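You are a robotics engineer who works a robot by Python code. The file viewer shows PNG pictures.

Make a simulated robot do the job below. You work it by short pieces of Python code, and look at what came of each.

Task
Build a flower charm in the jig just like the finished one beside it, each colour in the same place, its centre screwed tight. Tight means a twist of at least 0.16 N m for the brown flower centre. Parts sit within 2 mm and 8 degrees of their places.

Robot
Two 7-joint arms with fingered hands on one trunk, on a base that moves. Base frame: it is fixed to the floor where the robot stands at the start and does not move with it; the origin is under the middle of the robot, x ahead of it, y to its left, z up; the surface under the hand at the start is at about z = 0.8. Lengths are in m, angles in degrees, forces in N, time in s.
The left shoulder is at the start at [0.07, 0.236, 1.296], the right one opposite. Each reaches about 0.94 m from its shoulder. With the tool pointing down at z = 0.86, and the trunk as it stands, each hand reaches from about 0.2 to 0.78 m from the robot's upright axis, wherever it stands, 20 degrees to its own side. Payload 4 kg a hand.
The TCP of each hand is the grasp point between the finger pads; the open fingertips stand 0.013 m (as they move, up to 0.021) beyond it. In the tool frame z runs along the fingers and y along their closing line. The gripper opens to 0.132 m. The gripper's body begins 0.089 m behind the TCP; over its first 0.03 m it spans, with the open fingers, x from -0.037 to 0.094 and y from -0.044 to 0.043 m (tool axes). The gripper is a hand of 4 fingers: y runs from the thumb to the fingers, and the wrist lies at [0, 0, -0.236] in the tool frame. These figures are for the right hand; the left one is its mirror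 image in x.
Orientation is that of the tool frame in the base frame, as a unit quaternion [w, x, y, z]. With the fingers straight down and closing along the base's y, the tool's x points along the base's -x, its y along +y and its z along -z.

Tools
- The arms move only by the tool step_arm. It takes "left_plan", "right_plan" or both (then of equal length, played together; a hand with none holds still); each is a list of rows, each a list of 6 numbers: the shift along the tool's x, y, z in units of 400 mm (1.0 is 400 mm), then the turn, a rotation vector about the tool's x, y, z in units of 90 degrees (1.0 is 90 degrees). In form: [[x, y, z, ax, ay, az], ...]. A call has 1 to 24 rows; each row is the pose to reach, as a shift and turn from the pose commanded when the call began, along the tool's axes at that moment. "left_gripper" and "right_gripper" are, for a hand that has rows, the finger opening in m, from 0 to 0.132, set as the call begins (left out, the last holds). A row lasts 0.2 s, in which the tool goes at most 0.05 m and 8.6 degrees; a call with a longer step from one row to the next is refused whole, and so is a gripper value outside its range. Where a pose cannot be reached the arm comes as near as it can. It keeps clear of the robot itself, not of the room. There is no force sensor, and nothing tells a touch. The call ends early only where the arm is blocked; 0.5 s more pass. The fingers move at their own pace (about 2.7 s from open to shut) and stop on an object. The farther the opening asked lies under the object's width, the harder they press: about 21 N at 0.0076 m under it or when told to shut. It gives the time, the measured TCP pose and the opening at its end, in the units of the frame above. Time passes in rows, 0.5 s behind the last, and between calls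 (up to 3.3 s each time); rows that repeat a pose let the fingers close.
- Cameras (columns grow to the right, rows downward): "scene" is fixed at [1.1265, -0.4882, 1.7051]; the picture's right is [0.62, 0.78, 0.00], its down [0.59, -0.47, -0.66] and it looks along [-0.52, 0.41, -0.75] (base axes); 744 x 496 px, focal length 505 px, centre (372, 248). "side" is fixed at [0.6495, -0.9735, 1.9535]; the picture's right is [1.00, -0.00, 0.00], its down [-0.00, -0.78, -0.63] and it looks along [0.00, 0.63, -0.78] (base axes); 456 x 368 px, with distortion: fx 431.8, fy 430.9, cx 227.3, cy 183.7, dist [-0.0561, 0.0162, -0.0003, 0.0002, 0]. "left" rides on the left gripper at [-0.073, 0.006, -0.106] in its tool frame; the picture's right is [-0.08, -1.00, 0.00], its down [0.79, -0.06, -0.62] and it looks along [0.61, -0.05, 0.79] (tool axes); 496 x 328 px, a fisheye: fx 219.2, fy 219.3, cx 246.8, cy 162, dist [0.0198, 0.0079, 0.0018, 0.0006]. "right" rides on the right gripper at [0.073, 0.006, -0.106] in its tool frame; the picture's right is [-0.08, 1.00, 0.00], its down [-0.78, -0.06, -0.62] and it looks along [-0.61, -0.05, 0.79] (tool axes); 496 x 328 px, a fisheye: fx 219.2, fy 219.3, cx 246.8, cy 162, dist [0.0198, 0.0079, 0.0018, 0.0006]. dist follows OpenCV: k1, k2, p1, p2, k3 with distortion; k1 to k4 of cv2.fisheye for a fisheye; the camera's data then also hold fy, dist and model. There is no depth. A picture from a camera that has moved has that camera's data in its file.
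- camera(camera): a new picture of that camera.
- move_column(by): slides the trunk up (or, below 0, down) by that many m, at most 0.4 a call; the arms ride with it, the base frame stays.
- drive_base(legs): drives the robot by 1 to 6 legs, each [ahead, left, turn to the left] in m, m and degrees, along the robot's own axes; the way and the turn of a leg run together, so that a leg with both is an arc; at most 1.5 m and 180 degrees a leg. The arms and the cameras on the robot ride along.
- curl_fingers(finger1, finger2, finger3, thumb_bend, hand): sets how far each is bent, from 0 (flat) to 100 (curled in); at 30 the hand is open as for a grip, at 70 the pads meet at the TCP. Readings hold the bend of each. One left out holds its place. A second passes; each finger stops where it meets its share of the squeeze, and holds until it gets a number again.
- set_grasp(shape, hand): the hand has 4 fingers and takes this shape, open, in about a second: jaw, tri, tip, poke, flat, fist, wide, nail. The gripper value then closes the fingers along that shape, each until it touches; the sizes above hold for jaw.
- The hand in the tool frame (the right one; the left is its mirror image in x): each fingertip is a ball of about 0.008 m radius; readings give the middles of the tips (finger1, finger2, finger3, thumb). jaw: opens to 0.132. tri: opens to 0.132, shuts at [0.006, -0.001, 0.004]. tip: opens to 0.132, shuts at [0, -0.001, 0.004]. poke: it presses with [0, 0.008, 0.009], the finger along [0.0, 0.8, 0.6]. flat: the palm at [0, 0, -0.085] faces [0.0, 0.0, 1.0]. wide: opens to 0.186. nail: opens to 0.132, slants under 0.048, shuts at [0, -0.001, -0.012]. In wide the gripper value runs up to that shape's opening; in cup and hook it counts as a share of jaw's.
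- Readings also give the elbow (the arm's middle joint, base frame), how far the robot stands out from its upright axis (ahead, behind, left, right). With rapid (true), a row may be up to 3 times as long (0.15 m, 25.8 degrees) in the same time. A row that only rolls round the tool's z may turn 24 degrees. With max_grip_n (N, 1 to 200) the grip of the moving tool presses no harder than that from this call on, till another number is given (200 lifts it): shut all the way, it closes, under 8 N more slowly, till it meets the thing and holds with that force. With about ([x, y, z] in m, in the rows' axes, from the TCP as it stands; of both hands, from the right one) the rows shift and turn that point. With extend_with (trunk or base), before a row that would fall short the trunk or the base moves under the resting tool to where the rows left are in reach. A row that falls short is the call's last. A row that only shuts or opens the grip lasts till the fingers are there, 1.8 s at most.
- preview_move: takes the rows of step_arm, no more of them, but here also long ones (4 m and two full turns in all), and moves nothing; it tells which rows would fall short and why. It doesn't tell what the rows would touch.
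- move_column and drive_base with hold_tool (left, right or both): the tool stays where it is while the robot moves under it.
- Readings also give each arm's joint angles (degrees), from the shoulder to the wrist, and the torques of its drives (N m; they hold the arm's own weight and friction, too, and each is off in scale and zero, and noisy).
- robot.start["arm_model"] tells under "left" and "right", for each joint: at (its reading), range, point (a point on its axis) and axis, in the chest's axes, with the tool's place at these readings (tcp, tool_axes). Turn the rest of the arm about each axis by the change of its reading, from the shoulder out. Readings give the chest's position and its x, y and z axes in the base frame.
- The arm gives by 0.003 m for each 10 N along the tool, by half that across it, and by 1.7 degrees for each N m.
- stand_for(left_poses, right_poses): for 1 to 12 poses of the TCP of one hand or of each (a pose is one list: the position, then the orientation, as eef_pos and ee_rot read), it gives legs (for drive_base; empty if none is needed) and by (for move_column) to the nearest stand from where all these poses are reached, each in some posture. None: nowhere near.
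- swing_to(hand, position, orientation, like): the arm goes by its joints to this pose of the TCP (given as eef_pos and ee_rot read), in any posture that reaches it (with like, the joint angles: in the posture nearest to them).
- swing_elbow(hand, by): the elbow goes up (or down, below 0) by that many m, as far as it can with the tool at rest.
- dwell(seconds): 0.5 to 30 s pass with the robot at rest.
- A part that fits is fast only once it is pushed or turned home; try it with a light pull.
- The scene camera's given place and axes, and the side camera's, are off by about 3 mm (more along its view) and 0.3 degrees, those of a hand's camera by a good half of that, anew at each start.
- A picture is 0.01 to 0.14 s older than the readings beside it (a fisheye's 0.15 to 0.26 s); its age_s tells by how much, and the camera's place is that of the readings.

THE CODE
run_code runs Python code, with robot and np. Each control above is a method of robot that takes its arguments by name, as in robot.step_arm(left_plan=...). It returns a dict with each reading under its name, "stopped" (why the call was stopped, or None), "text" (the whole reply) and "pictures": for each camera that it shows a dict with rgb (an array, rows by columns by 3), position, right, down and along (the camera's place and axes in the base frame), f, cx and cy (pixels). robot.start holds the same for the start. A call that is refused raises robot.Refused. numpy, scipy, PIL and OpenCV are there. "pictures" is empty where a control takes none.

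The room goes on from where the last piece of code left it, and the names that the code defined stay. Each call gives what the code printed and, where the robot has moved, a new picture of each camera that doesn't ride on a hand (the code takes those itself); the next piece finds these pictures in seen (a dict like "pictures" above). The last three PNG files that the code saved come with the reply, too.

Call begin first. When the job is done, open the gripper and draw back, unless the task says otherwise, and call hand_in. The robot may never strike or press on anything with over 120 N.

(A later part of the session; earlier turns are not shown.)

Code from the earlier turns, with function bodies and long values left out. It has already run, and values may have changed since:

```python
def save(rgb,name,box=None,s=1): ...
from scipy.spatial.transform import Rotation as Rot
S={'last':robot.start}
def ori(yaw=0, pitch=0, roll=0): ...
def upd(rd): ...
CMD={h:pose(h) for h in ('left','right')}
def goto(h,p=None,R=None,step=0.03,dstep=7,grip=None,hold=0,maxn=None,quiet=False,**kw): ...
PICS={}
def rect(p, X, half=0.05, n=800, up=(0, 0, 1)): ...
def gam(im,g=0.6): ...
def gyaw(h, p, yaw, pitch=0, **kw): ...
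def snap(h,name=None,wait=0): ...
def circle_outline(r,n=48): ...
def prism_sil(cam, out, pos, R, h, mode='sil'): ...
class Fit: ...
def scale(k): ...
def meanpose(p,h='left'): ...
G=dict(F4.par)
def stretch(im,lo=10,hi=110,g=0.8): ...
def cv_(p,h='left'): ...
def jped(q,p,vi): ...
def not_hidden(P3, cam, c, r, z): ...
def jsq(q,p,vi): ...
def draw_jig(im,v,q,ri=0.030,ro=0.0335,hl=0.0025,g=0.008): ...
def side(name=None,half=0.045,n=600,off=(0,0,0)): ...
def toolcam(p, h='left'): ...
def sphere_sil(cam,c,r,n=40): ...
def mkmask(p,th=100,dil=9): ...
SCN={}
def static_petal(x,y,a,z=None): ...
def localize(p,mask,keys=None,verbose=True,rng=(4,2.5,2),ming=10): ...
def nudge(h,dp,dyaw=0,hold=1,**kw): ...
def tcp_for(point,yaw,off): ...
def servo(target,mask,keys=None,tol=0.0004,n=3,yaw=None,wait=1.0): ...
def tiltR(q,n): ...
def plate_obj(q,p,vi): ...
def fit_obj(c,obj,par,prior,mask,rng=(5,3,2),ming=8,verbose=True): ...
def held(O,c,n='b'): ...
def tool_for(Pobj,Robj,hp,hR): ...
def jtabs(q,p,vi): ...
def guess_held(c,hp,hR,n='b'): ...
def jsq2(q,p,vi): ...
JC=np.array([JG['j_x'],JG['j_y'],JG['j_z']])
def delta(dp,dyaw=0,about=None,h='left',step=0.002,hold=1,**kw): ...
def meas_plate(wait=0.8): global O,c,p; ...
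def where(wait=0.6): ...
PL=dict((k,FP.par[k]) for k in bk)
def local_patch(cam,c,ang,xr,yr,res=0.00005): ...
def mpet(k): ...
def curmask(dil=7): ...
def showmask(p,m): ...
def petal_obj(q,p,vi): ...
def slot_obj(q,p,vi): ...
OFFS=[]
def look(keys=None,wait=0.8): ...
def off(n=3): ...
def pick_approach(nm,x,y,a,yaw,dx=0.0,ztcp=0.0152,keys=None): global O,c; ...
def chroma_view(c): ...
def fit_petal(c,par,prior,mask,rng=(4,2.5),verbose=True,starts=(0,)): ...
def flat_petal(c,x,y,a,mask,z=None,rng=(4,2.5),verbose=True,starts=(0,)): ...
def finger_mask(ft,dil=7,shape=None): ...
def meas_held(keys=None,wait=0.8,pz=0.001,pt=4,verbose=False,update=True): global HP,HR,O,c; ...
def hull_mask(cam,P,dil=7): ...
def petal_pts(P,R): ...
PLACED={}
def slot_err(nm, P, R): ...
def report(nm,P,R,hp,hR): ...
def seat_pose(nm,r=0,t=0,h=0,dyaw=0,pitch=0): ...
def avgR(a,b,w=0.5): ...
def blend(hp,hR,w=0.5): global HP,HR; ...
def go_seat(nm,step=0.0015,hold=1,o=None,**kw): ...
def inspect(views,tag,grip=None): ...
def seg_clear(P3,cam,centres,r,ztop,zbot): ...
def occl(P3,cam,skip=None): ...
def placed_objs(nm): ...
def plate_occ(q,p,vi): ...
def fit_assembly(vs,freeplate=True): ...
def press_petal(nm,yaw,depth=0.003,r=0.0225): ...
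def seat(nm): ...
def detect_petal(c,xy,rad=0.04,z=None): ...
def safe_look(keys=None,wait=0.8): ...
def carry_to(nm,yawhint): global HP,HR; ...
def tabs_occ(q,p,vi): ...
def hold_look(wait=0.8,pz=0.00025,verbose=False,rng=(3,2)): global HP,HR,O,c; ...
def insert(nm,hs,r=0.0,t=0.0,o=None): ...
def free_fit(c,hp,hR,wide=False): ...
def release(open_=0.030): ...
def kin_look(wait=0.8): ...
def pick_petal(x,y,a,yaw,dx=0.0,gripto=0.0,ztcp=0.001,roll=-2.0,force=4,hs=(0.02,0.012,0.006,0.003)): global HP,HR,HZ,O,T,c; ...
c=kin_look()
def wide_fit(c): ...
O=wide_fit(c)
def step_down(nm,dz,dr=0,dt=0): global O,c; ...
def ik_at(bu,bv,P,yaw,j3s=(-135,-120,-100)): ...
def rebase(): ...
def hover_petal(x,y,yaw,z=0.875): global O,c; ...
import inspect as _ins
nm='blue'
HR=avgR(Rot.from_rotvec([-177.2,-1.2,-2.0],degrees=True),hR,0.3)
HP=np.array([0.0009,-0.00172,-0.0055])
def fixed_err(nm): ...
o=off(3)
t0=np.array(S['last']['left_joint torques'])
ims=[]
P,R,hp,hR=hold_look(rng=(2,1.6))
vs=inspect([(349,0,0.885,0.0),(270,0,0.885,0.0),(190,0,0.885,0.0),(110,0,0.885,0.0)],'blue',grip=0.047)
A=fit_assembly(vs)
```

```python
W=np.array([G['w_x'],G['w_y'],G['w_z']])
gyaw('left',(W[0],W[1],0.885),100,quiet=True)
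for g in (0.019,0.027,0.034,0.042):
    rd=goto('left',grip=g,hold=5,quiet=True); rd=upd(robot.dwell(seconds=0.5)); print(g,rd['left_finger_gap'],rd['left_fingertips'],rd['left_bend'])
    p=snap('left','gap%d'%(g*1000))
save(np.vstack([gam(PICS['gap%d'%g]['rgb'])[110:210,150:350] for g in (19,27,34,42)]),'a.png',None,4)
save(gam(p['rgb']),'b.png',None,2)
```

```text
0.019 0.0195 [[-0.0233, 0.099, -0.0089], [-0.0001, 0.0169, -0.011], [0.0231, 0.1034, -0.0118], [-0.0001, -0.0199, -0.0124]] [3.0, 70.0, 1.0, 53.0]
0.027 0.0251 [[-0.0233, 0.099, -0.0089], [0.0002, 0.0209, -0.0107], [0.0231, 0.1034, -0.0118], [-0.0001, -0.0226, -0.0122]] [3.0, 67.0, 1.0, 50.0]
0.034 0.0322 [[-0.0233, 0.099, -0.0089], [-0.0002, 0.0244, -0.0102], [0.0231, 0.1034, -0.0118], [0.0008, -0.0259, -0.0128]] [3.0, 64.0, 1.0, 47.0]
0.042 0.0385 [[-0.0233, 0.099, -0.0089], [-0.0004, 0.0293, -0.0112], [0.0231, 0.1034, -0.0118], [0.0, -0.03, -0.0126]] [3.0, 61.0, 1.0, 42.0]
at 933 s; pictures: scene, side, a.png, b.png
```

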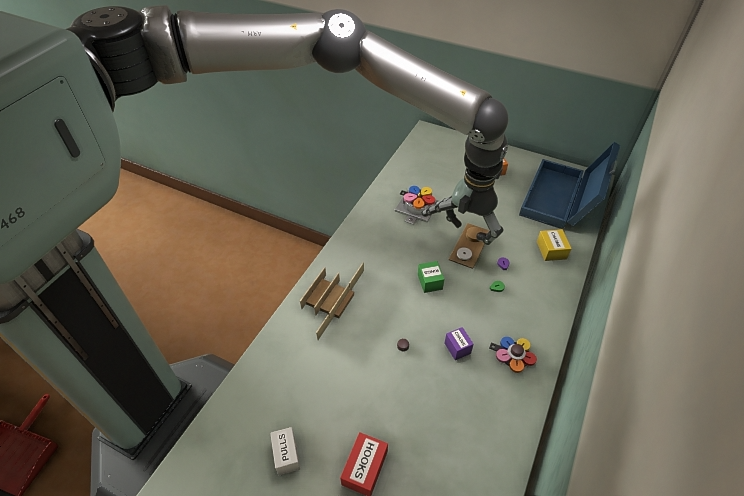

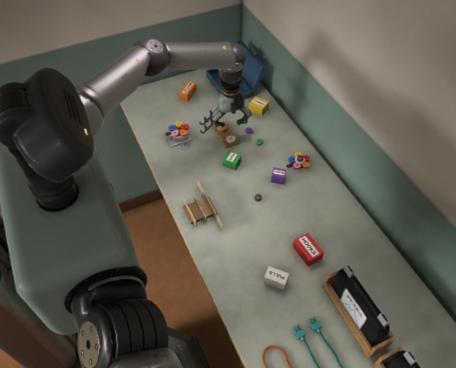

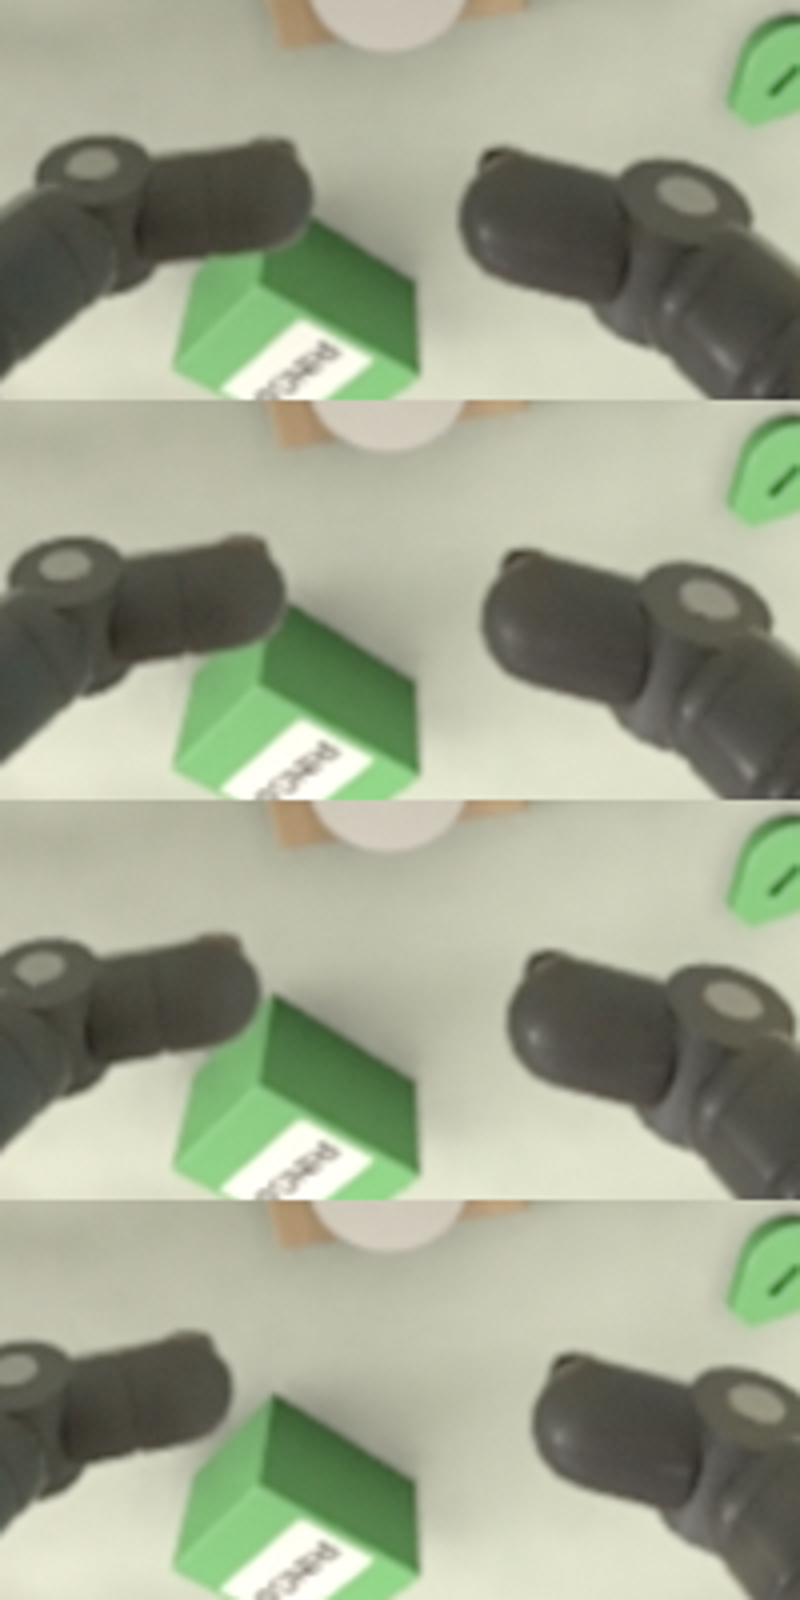

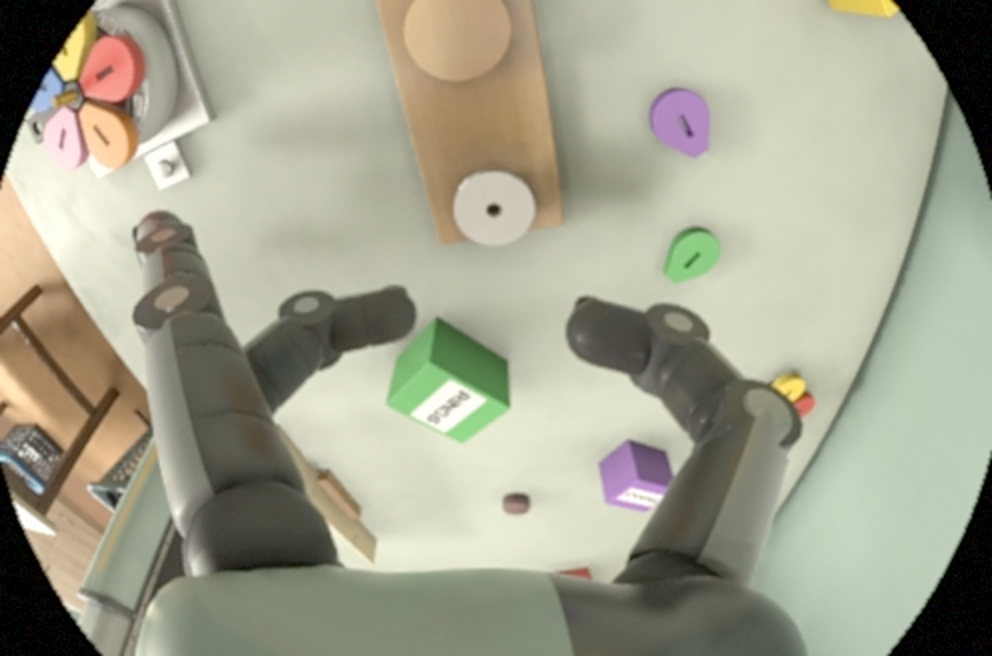

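```python
WO=circle_outline(1,64); 
def wash_obj(q,p,vi):
    P=np.array([q['p_x'],q['p_y'],q['p_z']]); R=tiltR(q,'p')
    return prism_sil(p['position'],(WO[0]*q.get('WR',G['wR']),WO[1]),P,R,G['wh'])
def whole_obj(q,p,vi):
    P=np.array([q['p_x'],q['p_y'],q['p_z']]); R=tiltR(q,'p'); o=circle_outline(q['hr'],20)
    r=prism_sil(p['position'],o,P,R,0,'top'); return r+(r[3]|True,)
def fit_wash(c,par,prior,mask,rng=(4,2.5,2),hole=False,verbose=False):
    par=dict(par); par.setdefault('hr',0.0032); prior=dict(prior); free=[k for k in par if k.startswith('p_') and k!='p_a']
    ob={'o':wash_obj}
    if hole: ob['h']=whole_obj; free+=['hr']; prior['hr']=0.0003
    O=Fit(par,scale,ob,[c],lambda q,vi,p:p,prior)
    for r_,fs in zip(rng,(1.2,0.5,0.3,0.3)): O.measure(r_,mask,8); O.solve(free,fs,6)
    if verbose: O.report()
    return O
goto('left',grip=0.045,hold=4,quiet=True)
Rt=ori(100,0,-2); WT=np.array([0.0,-0.0014,-0.0052]); T=W-Rt.apply(WT); OFFS.clear(); OFF=np.array([0.0003,0.001,-0.0006]); ims=[]
for h in (0.04,0.022,0.012):
    goto('left',T-(off(2) if OFFS else OFF)+[0,0,h],Rt,step=0.008,hold=1,quiet=True); c=look()
    O=fit_wash(c,dict(p_x=W[0],p_y=W[1],p_z=W[2],p_a=0,p_rx=0,p_ry=0),dict(p_z=0.0005,p_rx=1,p_ry=1),c['mask'],verbose=True)
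    held(O,c,'p'); print('off',OFFS[-1]*1000,'kin',(meanpose(c)[0]-CMD['left'][0])*1000 if 'rd' in c else '',c['L'].rms,c['L'].n); ims.append(O.draw(0,W,0.035,600))
save(np.hstack(ims),'a.png'); save(gam(c['rgb']),'b.png',None,2)
```

```text
rms 0.229 n 64 | p_x=664.21(0.09) p_y=148.26(0.21) p_z=821.36(0.35) p_rx=1.07(0.76) p_ry=-0.29(0.76)
in tool mm [ 0.72 -3.64 34.81] yaw rel -100.14 tilt in tool [1.   2.21]
off [-0.9786  1.5739 -0.5195] kin [-0.7592  2.3475 -0.4016] 0.33244890794023413 218
rms 0.296 n 64 | p_x=664.68(0.10) p_y=147.13(0.21) p_z=820.66(0.34) p_rx=3.06(0.61) p_ry=0.98(0.69)
in tool mm [ 0.73 -2.13 17.65] yaw rel -100.16 tilt in tool [3.28 1.54]
off [-0.7418  1.2304 -0.3377] kin [-0.1783  1.364  -0.3731] 0.21486145684997002 149
rms 0.361 n 61 | p_x=664.67(0.11) p_y=146.96(0.25) p_z=820.59(0.34) p_rx=3.05(0.61) p_ry=0.74(0.70)
in tool mm [ 2.12 -1.65  8.23] yaw rel -100.15 tilt in tool [3.23 1.77]
off [-0.7352  2.2839  0.2508] kin [-0.4659  2.7548  0.2167] 0.185872512199698 141
at 940 s; pictures: scene, side, a.png, b.png
```

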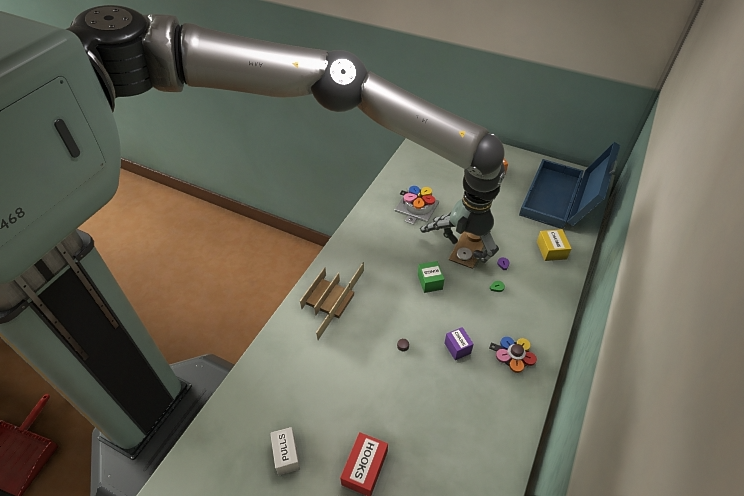

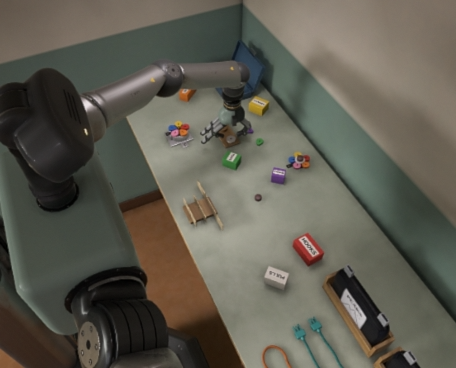

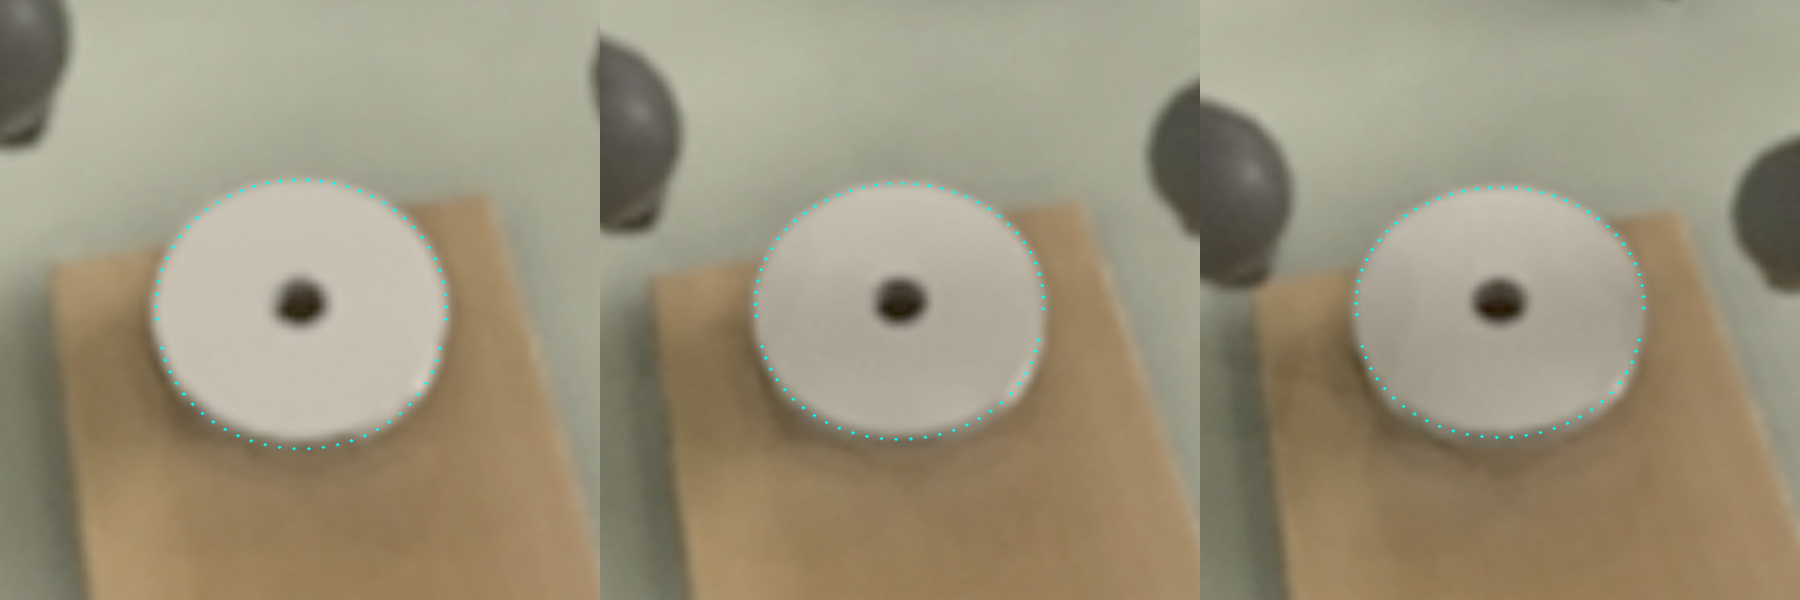

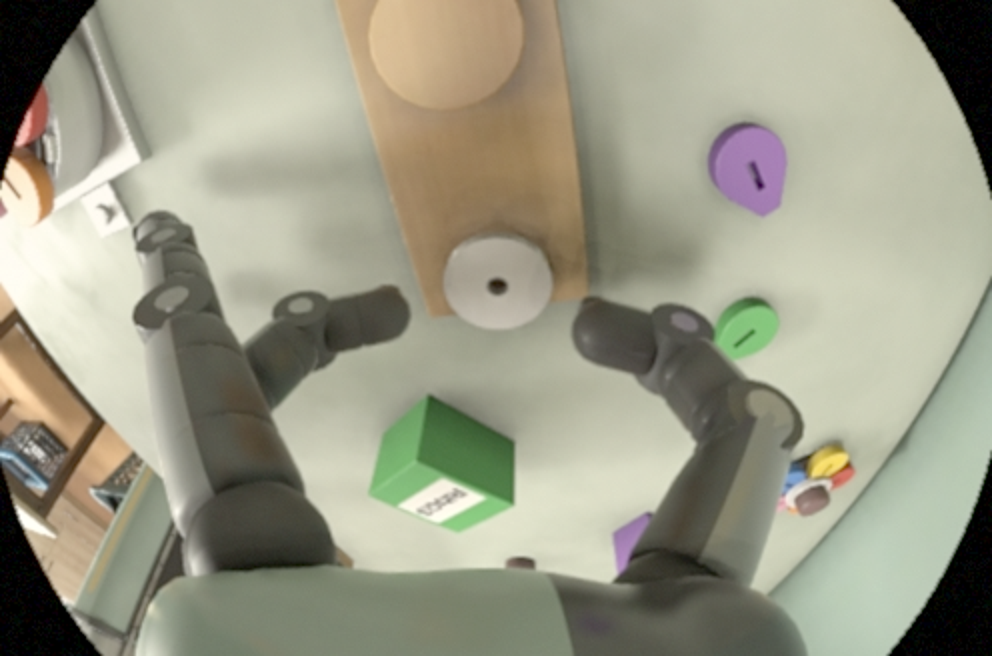

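```python
def wash_obj(q,p,vi):
    P=np.array([q['p_x'],q['p_y'],q['p_z']]); R=tiltR(q,'p')
    r=prism_sil(p['position'],(WO[0]*q.get('WR',G['wR']),WO[1]),P,R,G['wh'],'top')
    v=p['position']-r[0]; v/=np.linalg.norm(v,axis=1)[:,None]
    return r+((v*r[1]).sum(1)<0.08,)
def wlook(keys=('purple','green','tabs')):
    global c,O
    c=look([k for k in SCN if k!='w'])
    O=fit_wash(c,dict(p_x=W[0],p_y=W[1],p_z=W[2],p_a=0,p_rx=0,p_ry=0),dict(p_z=0.0004,p_rx=0.3,p_ry=0.3),c['mask'],hole=True,verbose=True)
    return held(O,c,'p')
ims=[]
hp,hR=wlook(); ims.append(O.draw(0,W,0.035,600)); print('off',OFFS[-1]*1000,c['L'].rms,c['L'].n)
goto('left',CMD['left'][0]+Rt.apply(hp-WT)+[0,0,0.005],Rt,step=0.004,hold=1,quiet=True)
hp,hR=wlook(); ims.append(O.draw(0,W,0.035,600)); print('off',OFFS[-1]*1000,c['L'].rms,c['L'].n)
goto('left',CMD['left'][0]+Rt.apply(hp-WT),Rt,step=0.002,hold=1,quiet=True)
hp,hR=wlook(); ims.append(O.draw(0,W,0.035,600)); print('off',OFFS[-1]*1000,c['L'].rms,c['L'].n)
save(np.hstack(ims),'a.png'); save(gam(c['rgb']),'b.png',None,2)
```

```text
rms 0.087 n 60 | p_x=664.33(0.07) p_y=148.65(0.21) p_z=821.40(0.27) p_rx=-0.01(0.27) p_ry=0.03(0.28) hr=3.13(0.06)
in tool mm [ 0.55 -1.61  7.23] yaw rel -100.08 tilt in tool [0.1  1.89]
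off [-0.7969  2.4179  0.0634] 0.19021004498345404 96
rms 0.127 n 60 | p_x=664.59(0.07) p_y=148.58(0.21) p_z=821.13(0.27) p_rx=-0.02(0.27) p_ry=-0.00(0.27) hr=3.13(0.06)
in tool mm [-0.41 -1.58 -0.8 ] yaw rel -100.16 tilt in tool [0.06 1.8 ]
off [-0.4787  1.9346 -0.806 ] 0.17263399407303687 87
rms 0.115 n 60 | p_x=664.56(0.07) p_y=148.63(0.21) p_z=821.02(0.26) p_rx=-0.01(0.27) p_ry=-0.03(0.27) hr=3.15(0.06)
in tool mm [-0.71 -2.44 -4.33] yaw rel -100.10 tilt in tool [0.06 1.84]
off [-1.3703  1.1026 -0.0183] 0.159781825808909 83
at 945 s; pictures: scene, side, a.png, b.png
```

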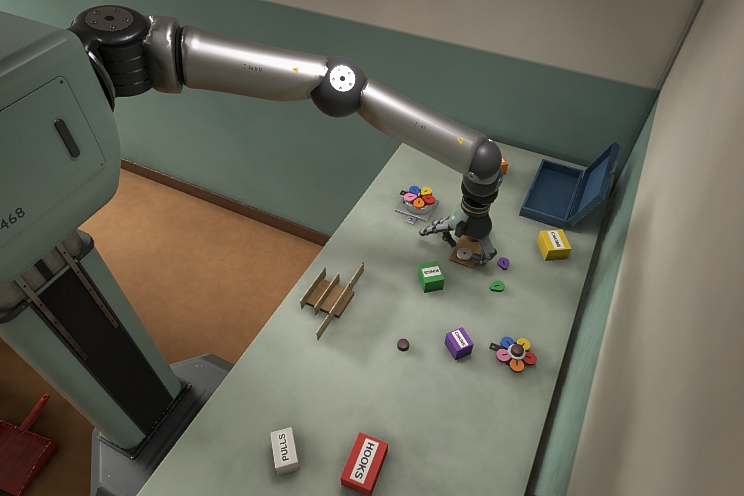

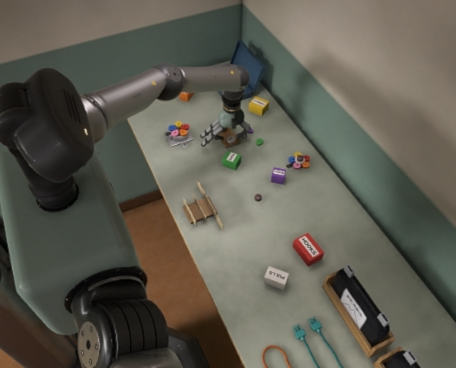

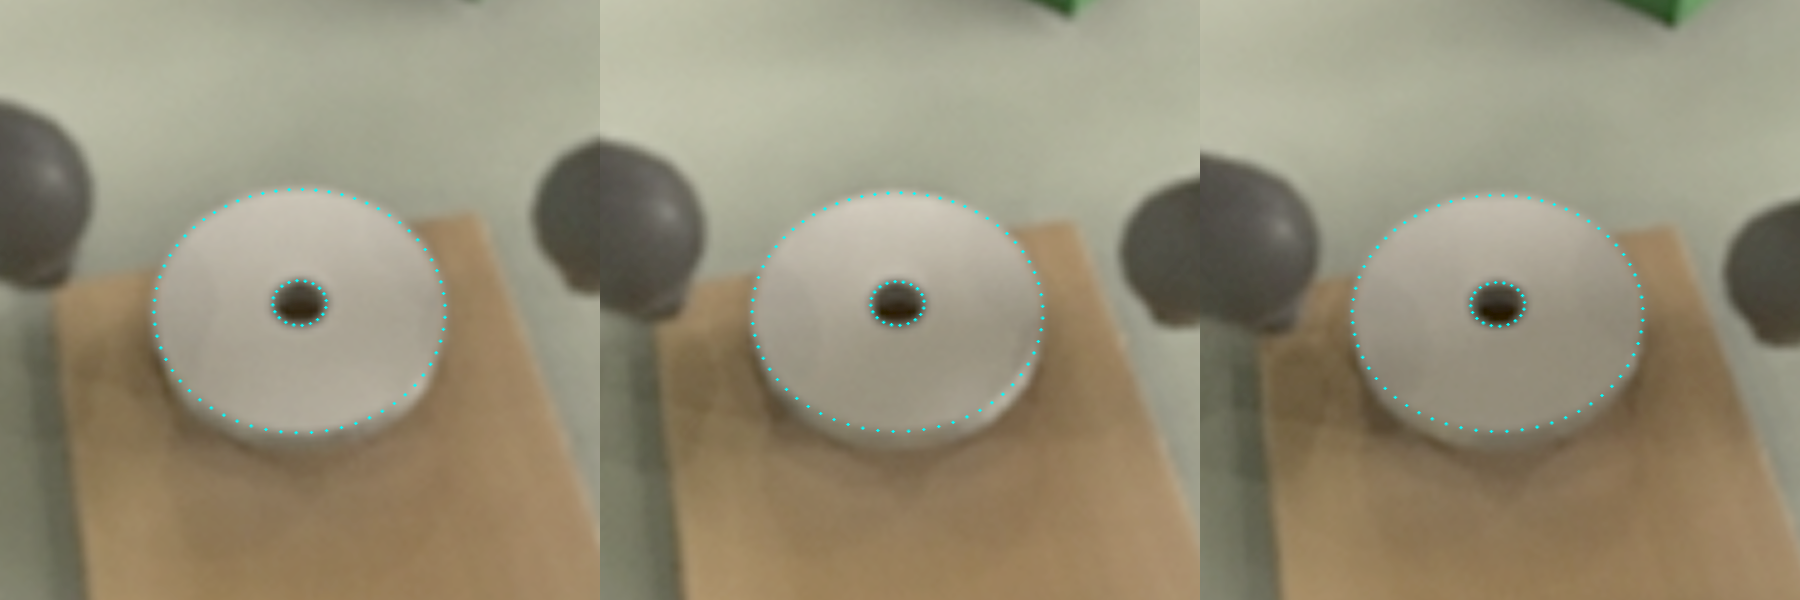

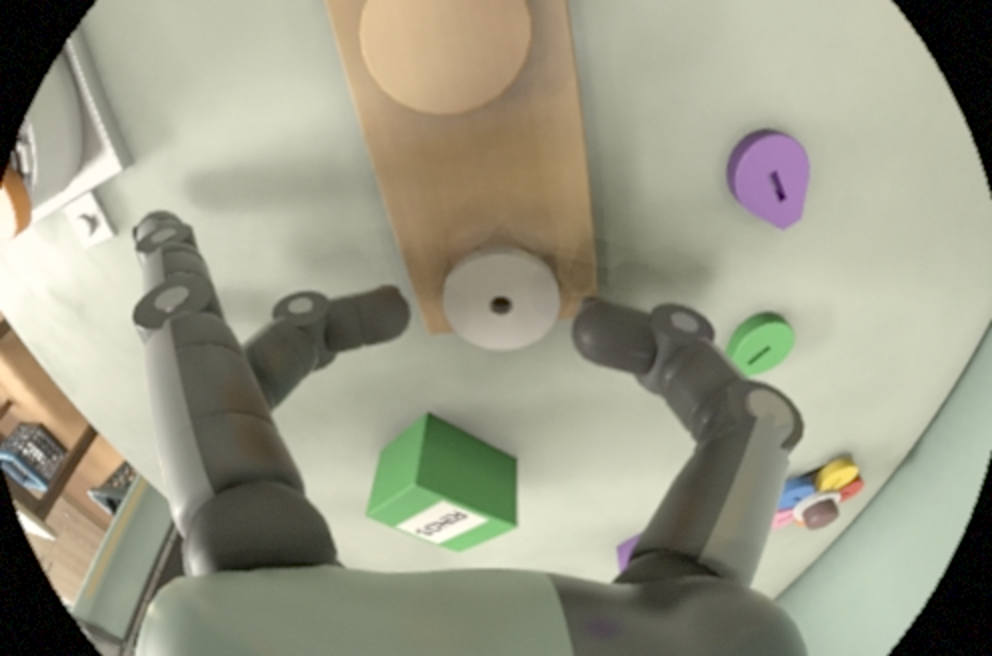

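```python
WT=np.array([0.0002,-0.0013,-0.0052])
for i in range(10):
    e=hp-WT
    if abs(e[0])<0.00035 and abs(e[1])<0.0006 and abs(e[2])<0.0005: break
    goto('left',CMD['left'][0]+Rt.apply(e)*0.7+np.random.randn(3)*0.0001,Rt,step=0.002,hold=1,quiet=True); hp,hR=wlook()
goto('left',grip=0.036,maxn=4,hold=3,quiet=True); hp,hR=wlook()
rd=goto('left',grip=0.0,maxn=4,hold=10,quiet=True); print(rd['left_finger_gap'],rd['left_fingertips'])
HP,HR=wlook(); ims=[O.draw(0,W,0.035,600)]
delta([0,0,0.004],step=0.002)
def wfree(wait=0.8,pz=0.0015,tilt=5,keys=None):
    global c,O
    p=snap('left',wait=wait); m=curmask(); a=np.linspace(0,2*np.pi,24); ring=np.c_[0.017*np.cos(a),0.017*np.sin(a),0*a]
    m2=m|hull_mask(toolcam(p),HP+HR.apply(np.vstack([ring,ring-[0,0,0.0042]])),9)
    try: c=localize(p,m2,keys or [k for k in SCN if k!='w'],False)
    except ValueError:
        c=cv_(p); c['tool']=meanpose(p); c['L']=type('L',(),dict(rms=0,n=0))
    c['mask']=m; OFFS.append(c['tool'][0]-CMD['left'][0])
    O=fit_wash(c,guess_held(c,HP,HR,'p'),dict(p_z=pz,p_rx=tilt,p_ry=tilt),m,hole=True)
    print('rms %.2f n %d hr %.2f'%(O.rms,O.n,O.par['hr']*1000),end=' '); return held(O,c,'p')
hp,hR=wfree(); ims.append(O.draw(0,W,0.035,600))
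hp,hR=wfree(5); ims.append(O.draw(0,W,0.035,600)); print(S['last']['left_finger_gap'],S['last']['left_fingertips'])
save(np.hstack(ims),'a.png')
```

```text
rms 0.129 n 59 | p_x=664.57(0.07) p_y=148.68(0.22) p_z=821.05(0.26) p_rx=-0.03(0.27) p_ry=0.03(0.27) hr=3.12(0.06)
in tool mm [-0.27 -0.38 -4.89] yaw rel -100.08 tilt in tool [0.1  1.82]
rms 0.141 n 59 | p_x=664.61(0.07) p_y=148.51(0.22) p_z=821.03(0.26) p_rx=0.00(0.26) p_ry=0.01(0.27) hr=3.15(0.06)
in tool mm [ 0.74 -1.03 -5.91] yaw rel -100.14 tilt in tool [0.11 1.83]
rms 0.113 n 59 | p_x=664.60(0.07) p_y=148.59(0.22) p_z=821.15(0.26) p_rx=-0.01(0.26) p_ry=-0.00(0.27) hr=3.15(0.06)
in tool mm [ 0.72 -1.08 -5.96] yaw rel -100.15 tilt in tool [0.09 1.86]
rms 0.139 n 60 | p_x=664.60(0.07) p_y=148.59(0.21) p_z=821.05(0.26) p_rx=0.02(0.27) p_ry=-0.05(0.27) hr=3.13(0.06)
in tool mm [ 0.31 -1.97 -5.07] yaw rel -100.11 tilt in tool [0.12 1.91]
rms 0.096 n 59 | p_x=664.56(0.07) p_y=148.59(0.21) p_z=821.14(0.26) p_rx=-0.01(0.26) p_ry=-0.04(0.27) hr=3.15(0.06)
in tool mm [-0.27 -1.35 -5.12] yaw rel -100.10 tilt in tool [0.09 1.95]
rms 0.118 n 59 | p_x=664.55(0.07) p_y=148.54(0.21) p_z=821.12(0.26) p_rx=-0.04(0.27) p_ry=-0.03(0.27) hr=3.15(0.06)
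in tool mm [-0.18 -1.36 -5.01] yaw rel -100.10 tilt in tool [0.05 1.95]
rms 0.129 n 60 | p_x=664.57(0.07) p_y=148.61(0.21) p_z=821.15(0.25) p_rx=-0.02(0.27) p_ry=-0.01(0.27) hr=3.15(0.06)
in tool mm [-0.27 -1.34 -5.11] yaw rel -100.10 tilt in tool [0.09 1.92]
rms 0.133 n 59 | p_x=664.50(0.07) p_y=148.63(0.22) p_z=821.08(0.26) p_rx=0.03(0.27) p_ry=0.01(0.27) hr=3.17(0.06)
in tool mm [ 0.78 -1.18 -5.09] yaw rel -100.09 tilt in tool [0.09 1.83]
rms 0.100 n 59 | p_x=664.59(0.07) p_y=148.63(0.22) p_z=821.01(0.26) p_rx=0.04(0.27) p_ry=-0.02(0.27) hr=3.14(0.06)
in tool mm [ 0.22 -0.56 -5.23] yaw rel -100.08 tilt in tool [0.13 1.87]
rms 0.102 n 60 | p_x=664.47(0.07) p_y=148.65(0.21) p_z=821.06(0.26) p_rx=-0.01(0.27) p_ry=-0.01(0.27) hr=3.17(0.06)
in tool mm [-0.16 -1.45 -4.25] yaw rel -100.06 tilt in tool [0.09 1.84]
rms 0.130 n 53 | p_x=664.48(0.07) p_y=148.69(0.24) p_z=821.17(0.29) p_rx=0.01(0.27) p_ry=-0.01(0.27) hr=3.17(0.06)
in tool mm [-0.18 -1.48 -4.25] yaw rel -100.06 tilt in tool [0.11 1.87]
0.0249 [[-0.0225, 0.0859, -0.0004], [0.0004, 0.0198, -0.01], [0.0234, 0.0861, 0.0006], [0.0006, -0.0239, -0.0116]]
rms 0.098 n 36 | p_x=663.96(0.10) p_y=148.67(0.29) p_z=821.27(0.36) p_rx=0.02(0.27) p_ry=-0.05(0.28) hr=3.15(0.06)
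in tool mm [-0.22 -0.99 -4.29] yaw rel -100.04 tilt in tool [0.12 1.9 ]
rms 0.16 n 35 hr 3.20 in tool mm [ 0.2  -1.01 -3.64] yaw rel -100.04 tilt in tool [-0.39  2.1 ]
rms 0.13 n 36 hr 3.20 in tool mm [ 0.18 -1.25 -3.76] yaw rel -100.04 tilt in tool [-0.17  1.96]
0.025 [[-0.0225, 0.0859, -0.0004], [-0.0001, 0.0199, -0.0099], [0.0234, 0.0861, 0.0006], [0.0006, -0.0239, -0.0116]]
at 971 s; pictures: scene, side, a.png
```

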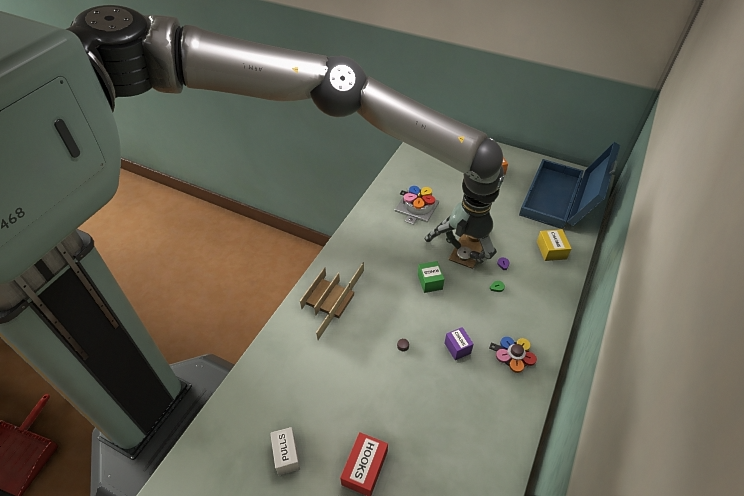

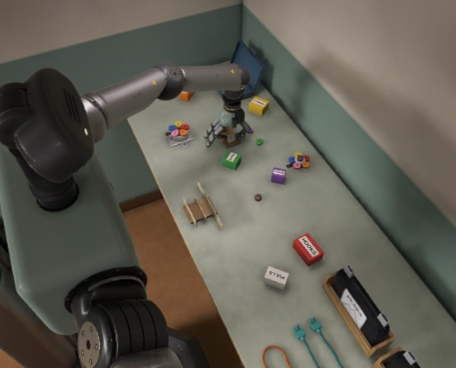

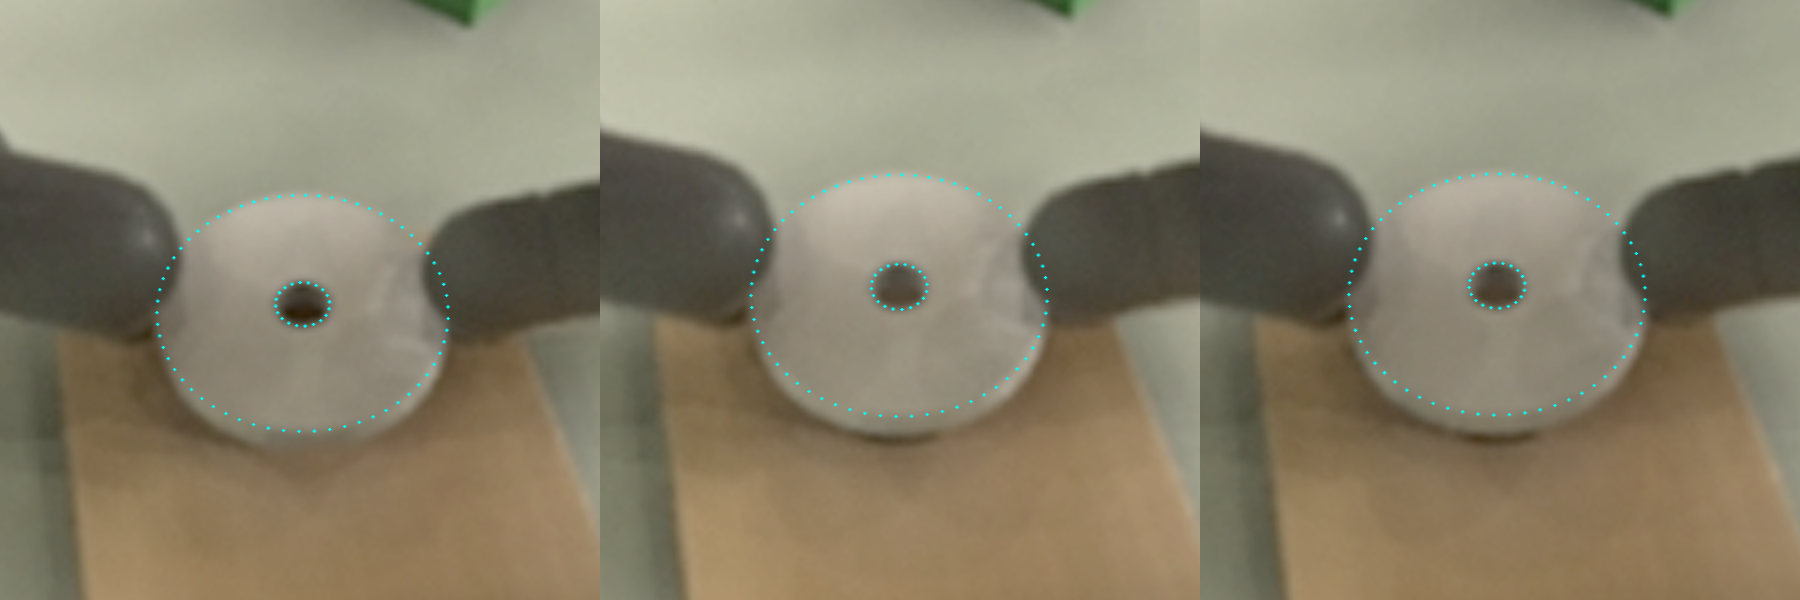

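```python
del SCN['w']
HP=np.array([-0.00013,-0.00112,-0.00415]); HR=avgR(HR,hR,0.5)
def wash_target(h,dx=0,dy=0):
    # h: washer underside above the petal tops
    ztop=np.mean([P[2] for P,a in PLACED.values()])
    Pw=np.array([PL['b_x']+dx,PL['b_y']+dy,ztop+G['wh']+h])
    up=HR.apply([0,0,1]); R0=ori(WY); u=R0.apply(up); Rfix=Rot.from_rotvec(np.cross(u,[0,0,1])); Rt=Rfix*R0
    return Pw-Rt.apply(HP),Rt,Pw
def wash_err():
    tp,tR=c['tool']; Pw=wash_target(0)[2]; P=np.array([O.par['p_'+k] for k in 'xyz'])
    print('   fit',np.round((P-Pw)*1000,2),'fixed',np.round((tp+tR.apply(HP)-Pw)*1000,2),'tilt',np.round([O.par['p_rx'],O.par['p_ry']],1),'off',np.round(OFFS[-1]*1000,1),'L %.2f/%d'%(c['L'].rms,c['L'].n)); return P-Pw
WY=100
delta([0,0,0.016],step=0.008,hold=0); P=CMD['left'][0].copy(); P[2]=0.88; goto('left',P,None,step=0.015,quiet=True)
T,Rt,Pw=wash_target(0.035); print(T,Pw)
goto('left',T-OFF,Rt,step=0.02,hold=1,quiet=True); OFFS.clear()
hp,hR=wfree(1.0,pz=0.0003); wash_err(); ims=[np.hstack([c['L'].draw(0,JC,0.06,600,0.8),O.draw(0,Pw,0.03,600)])]
T,Rt,Pw=wash_target(0.020); goto('left',T-off(1),Rt,step=0.006,hold=1,quiet=True)
hp,hR=wfree(pz=0.0003); wash_err(); ims+=[np.hstack([c['L'].draw(0,JC,0.06,600,0.8),O.draw(0,Pw,0.03,600)])]
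save(np.vstack(ims),'a.png')
```

```text
[0.4718 0.1802 0.8776] [0.473  0.1806 0.8817]
rms 0.23 n 37 hr 2.56 in tool mm [-1.94 -0.87 -4.16] yaw rel -100.04 tilt in tool [-6.68  2.86]
   fit [-1.7   4.04 34.25] fixed [-1.14  2.31 34.23] tilt [-6.5 -2.2] off [-0.8  3.3 -1.4] L 0.39/243
rms 0.10 n 39 hr 3.28 in tool mm [-0.4  -1.41 -4.16] yaw rel -100.04 tilt in tool [-0.19  0.59]
   fit [ 0.47 -0.71 21.27] fixed [ 0.24 -1.03 21.28] tilt [-0.5  1.2] off [-0.6  2.3 -0.1] L 0.46/224
at 979 s; pictures: scene, side, a.png
```

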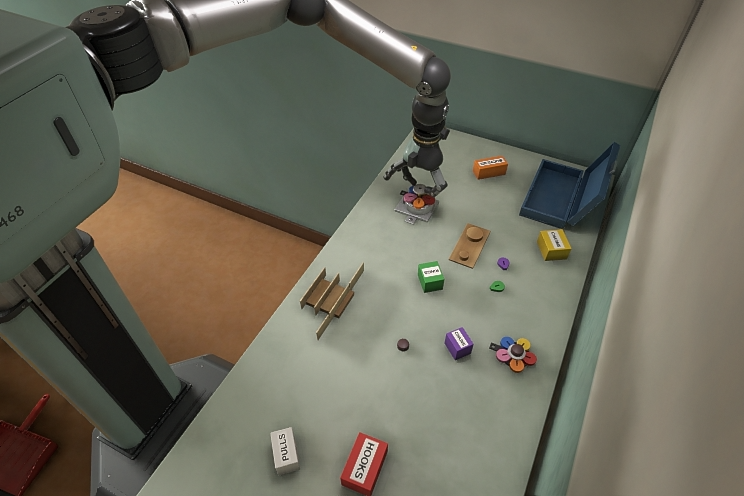

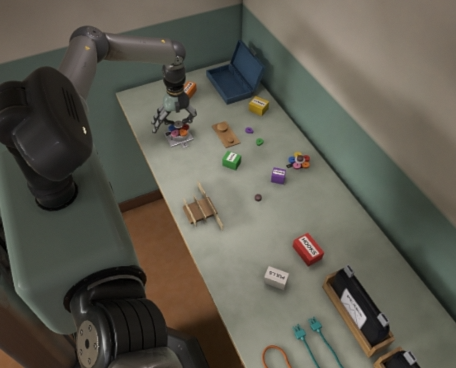

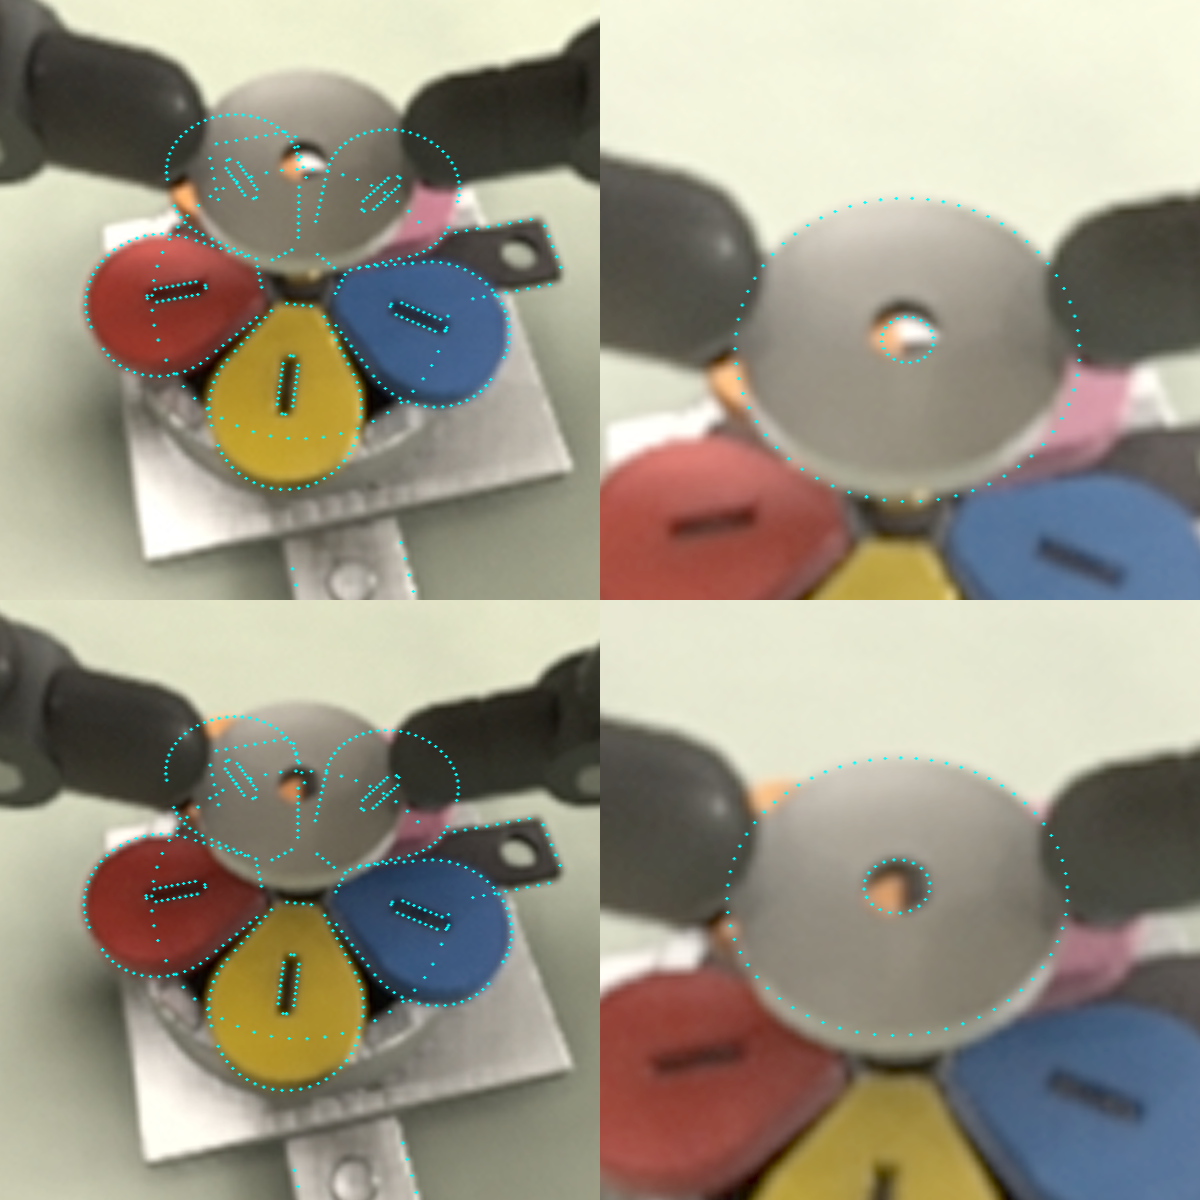

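```python
HP=np.array([-0.00022,-0.00125,-0.00415])
def wfix():
    tp,tR=c['tool']; return tp+tR.apply(HP)-wash_target(0)[2]
ims=[]
for h in (0.016,0.0135,0.0125):
    T,Rt,Pw=wash_target(h); goto('left',T-off(2),Rt,step=0.003,hold=1,quiet=True)
    hp,hR=wfree(pz=0.0003,tilt=2); wash_err(); ims.append(O.draw(0,Pw,0.03,600))
save(np.hstack(ims),'a.png'); save(c['L'].draw(0,JC,0.06,800,0.8),'b.png')
```

```text
rms 0.16 n 39 hr 3.24 in tool mm [-0.27 -1.34 -4.13] yaw rel -100.04 tilt in tool [0.21 0.74]
   fit [ 0.13 -0.44 16.84] fixed [ 0.04 -0.5  16.86] tilt [-0.  1.] off [-0.6  2.3  0.1] L 0.45/206
rms 0.16 n 39 hr 3.20 in tool mm [-0.25 -1.32 -4.15] yaw rel -100.04 tilt in tool [0.14 1.32]
   fit [ 0.43 -0.71 13.52] fixed [ 0.36 -0.76 13.53] tilt [-0.1  0.5] off [-0.2  1.5  0. ] L 0.46/210
rms 0.18 n 39 hr 3.15 in tool mm [-0.21 -1.34 -4.14] yaw rel -100.04 tilt in tool [0.29 1.21]
   fit [-0.18 -0.26 12.6 ] fixed [-0.28 -0.26 12.61] tilt [0.1 0.6] off [-0.7  1.6  0.2] L 0.40/207
at 983 s; pictures: scene, side, a.png, b.png
```

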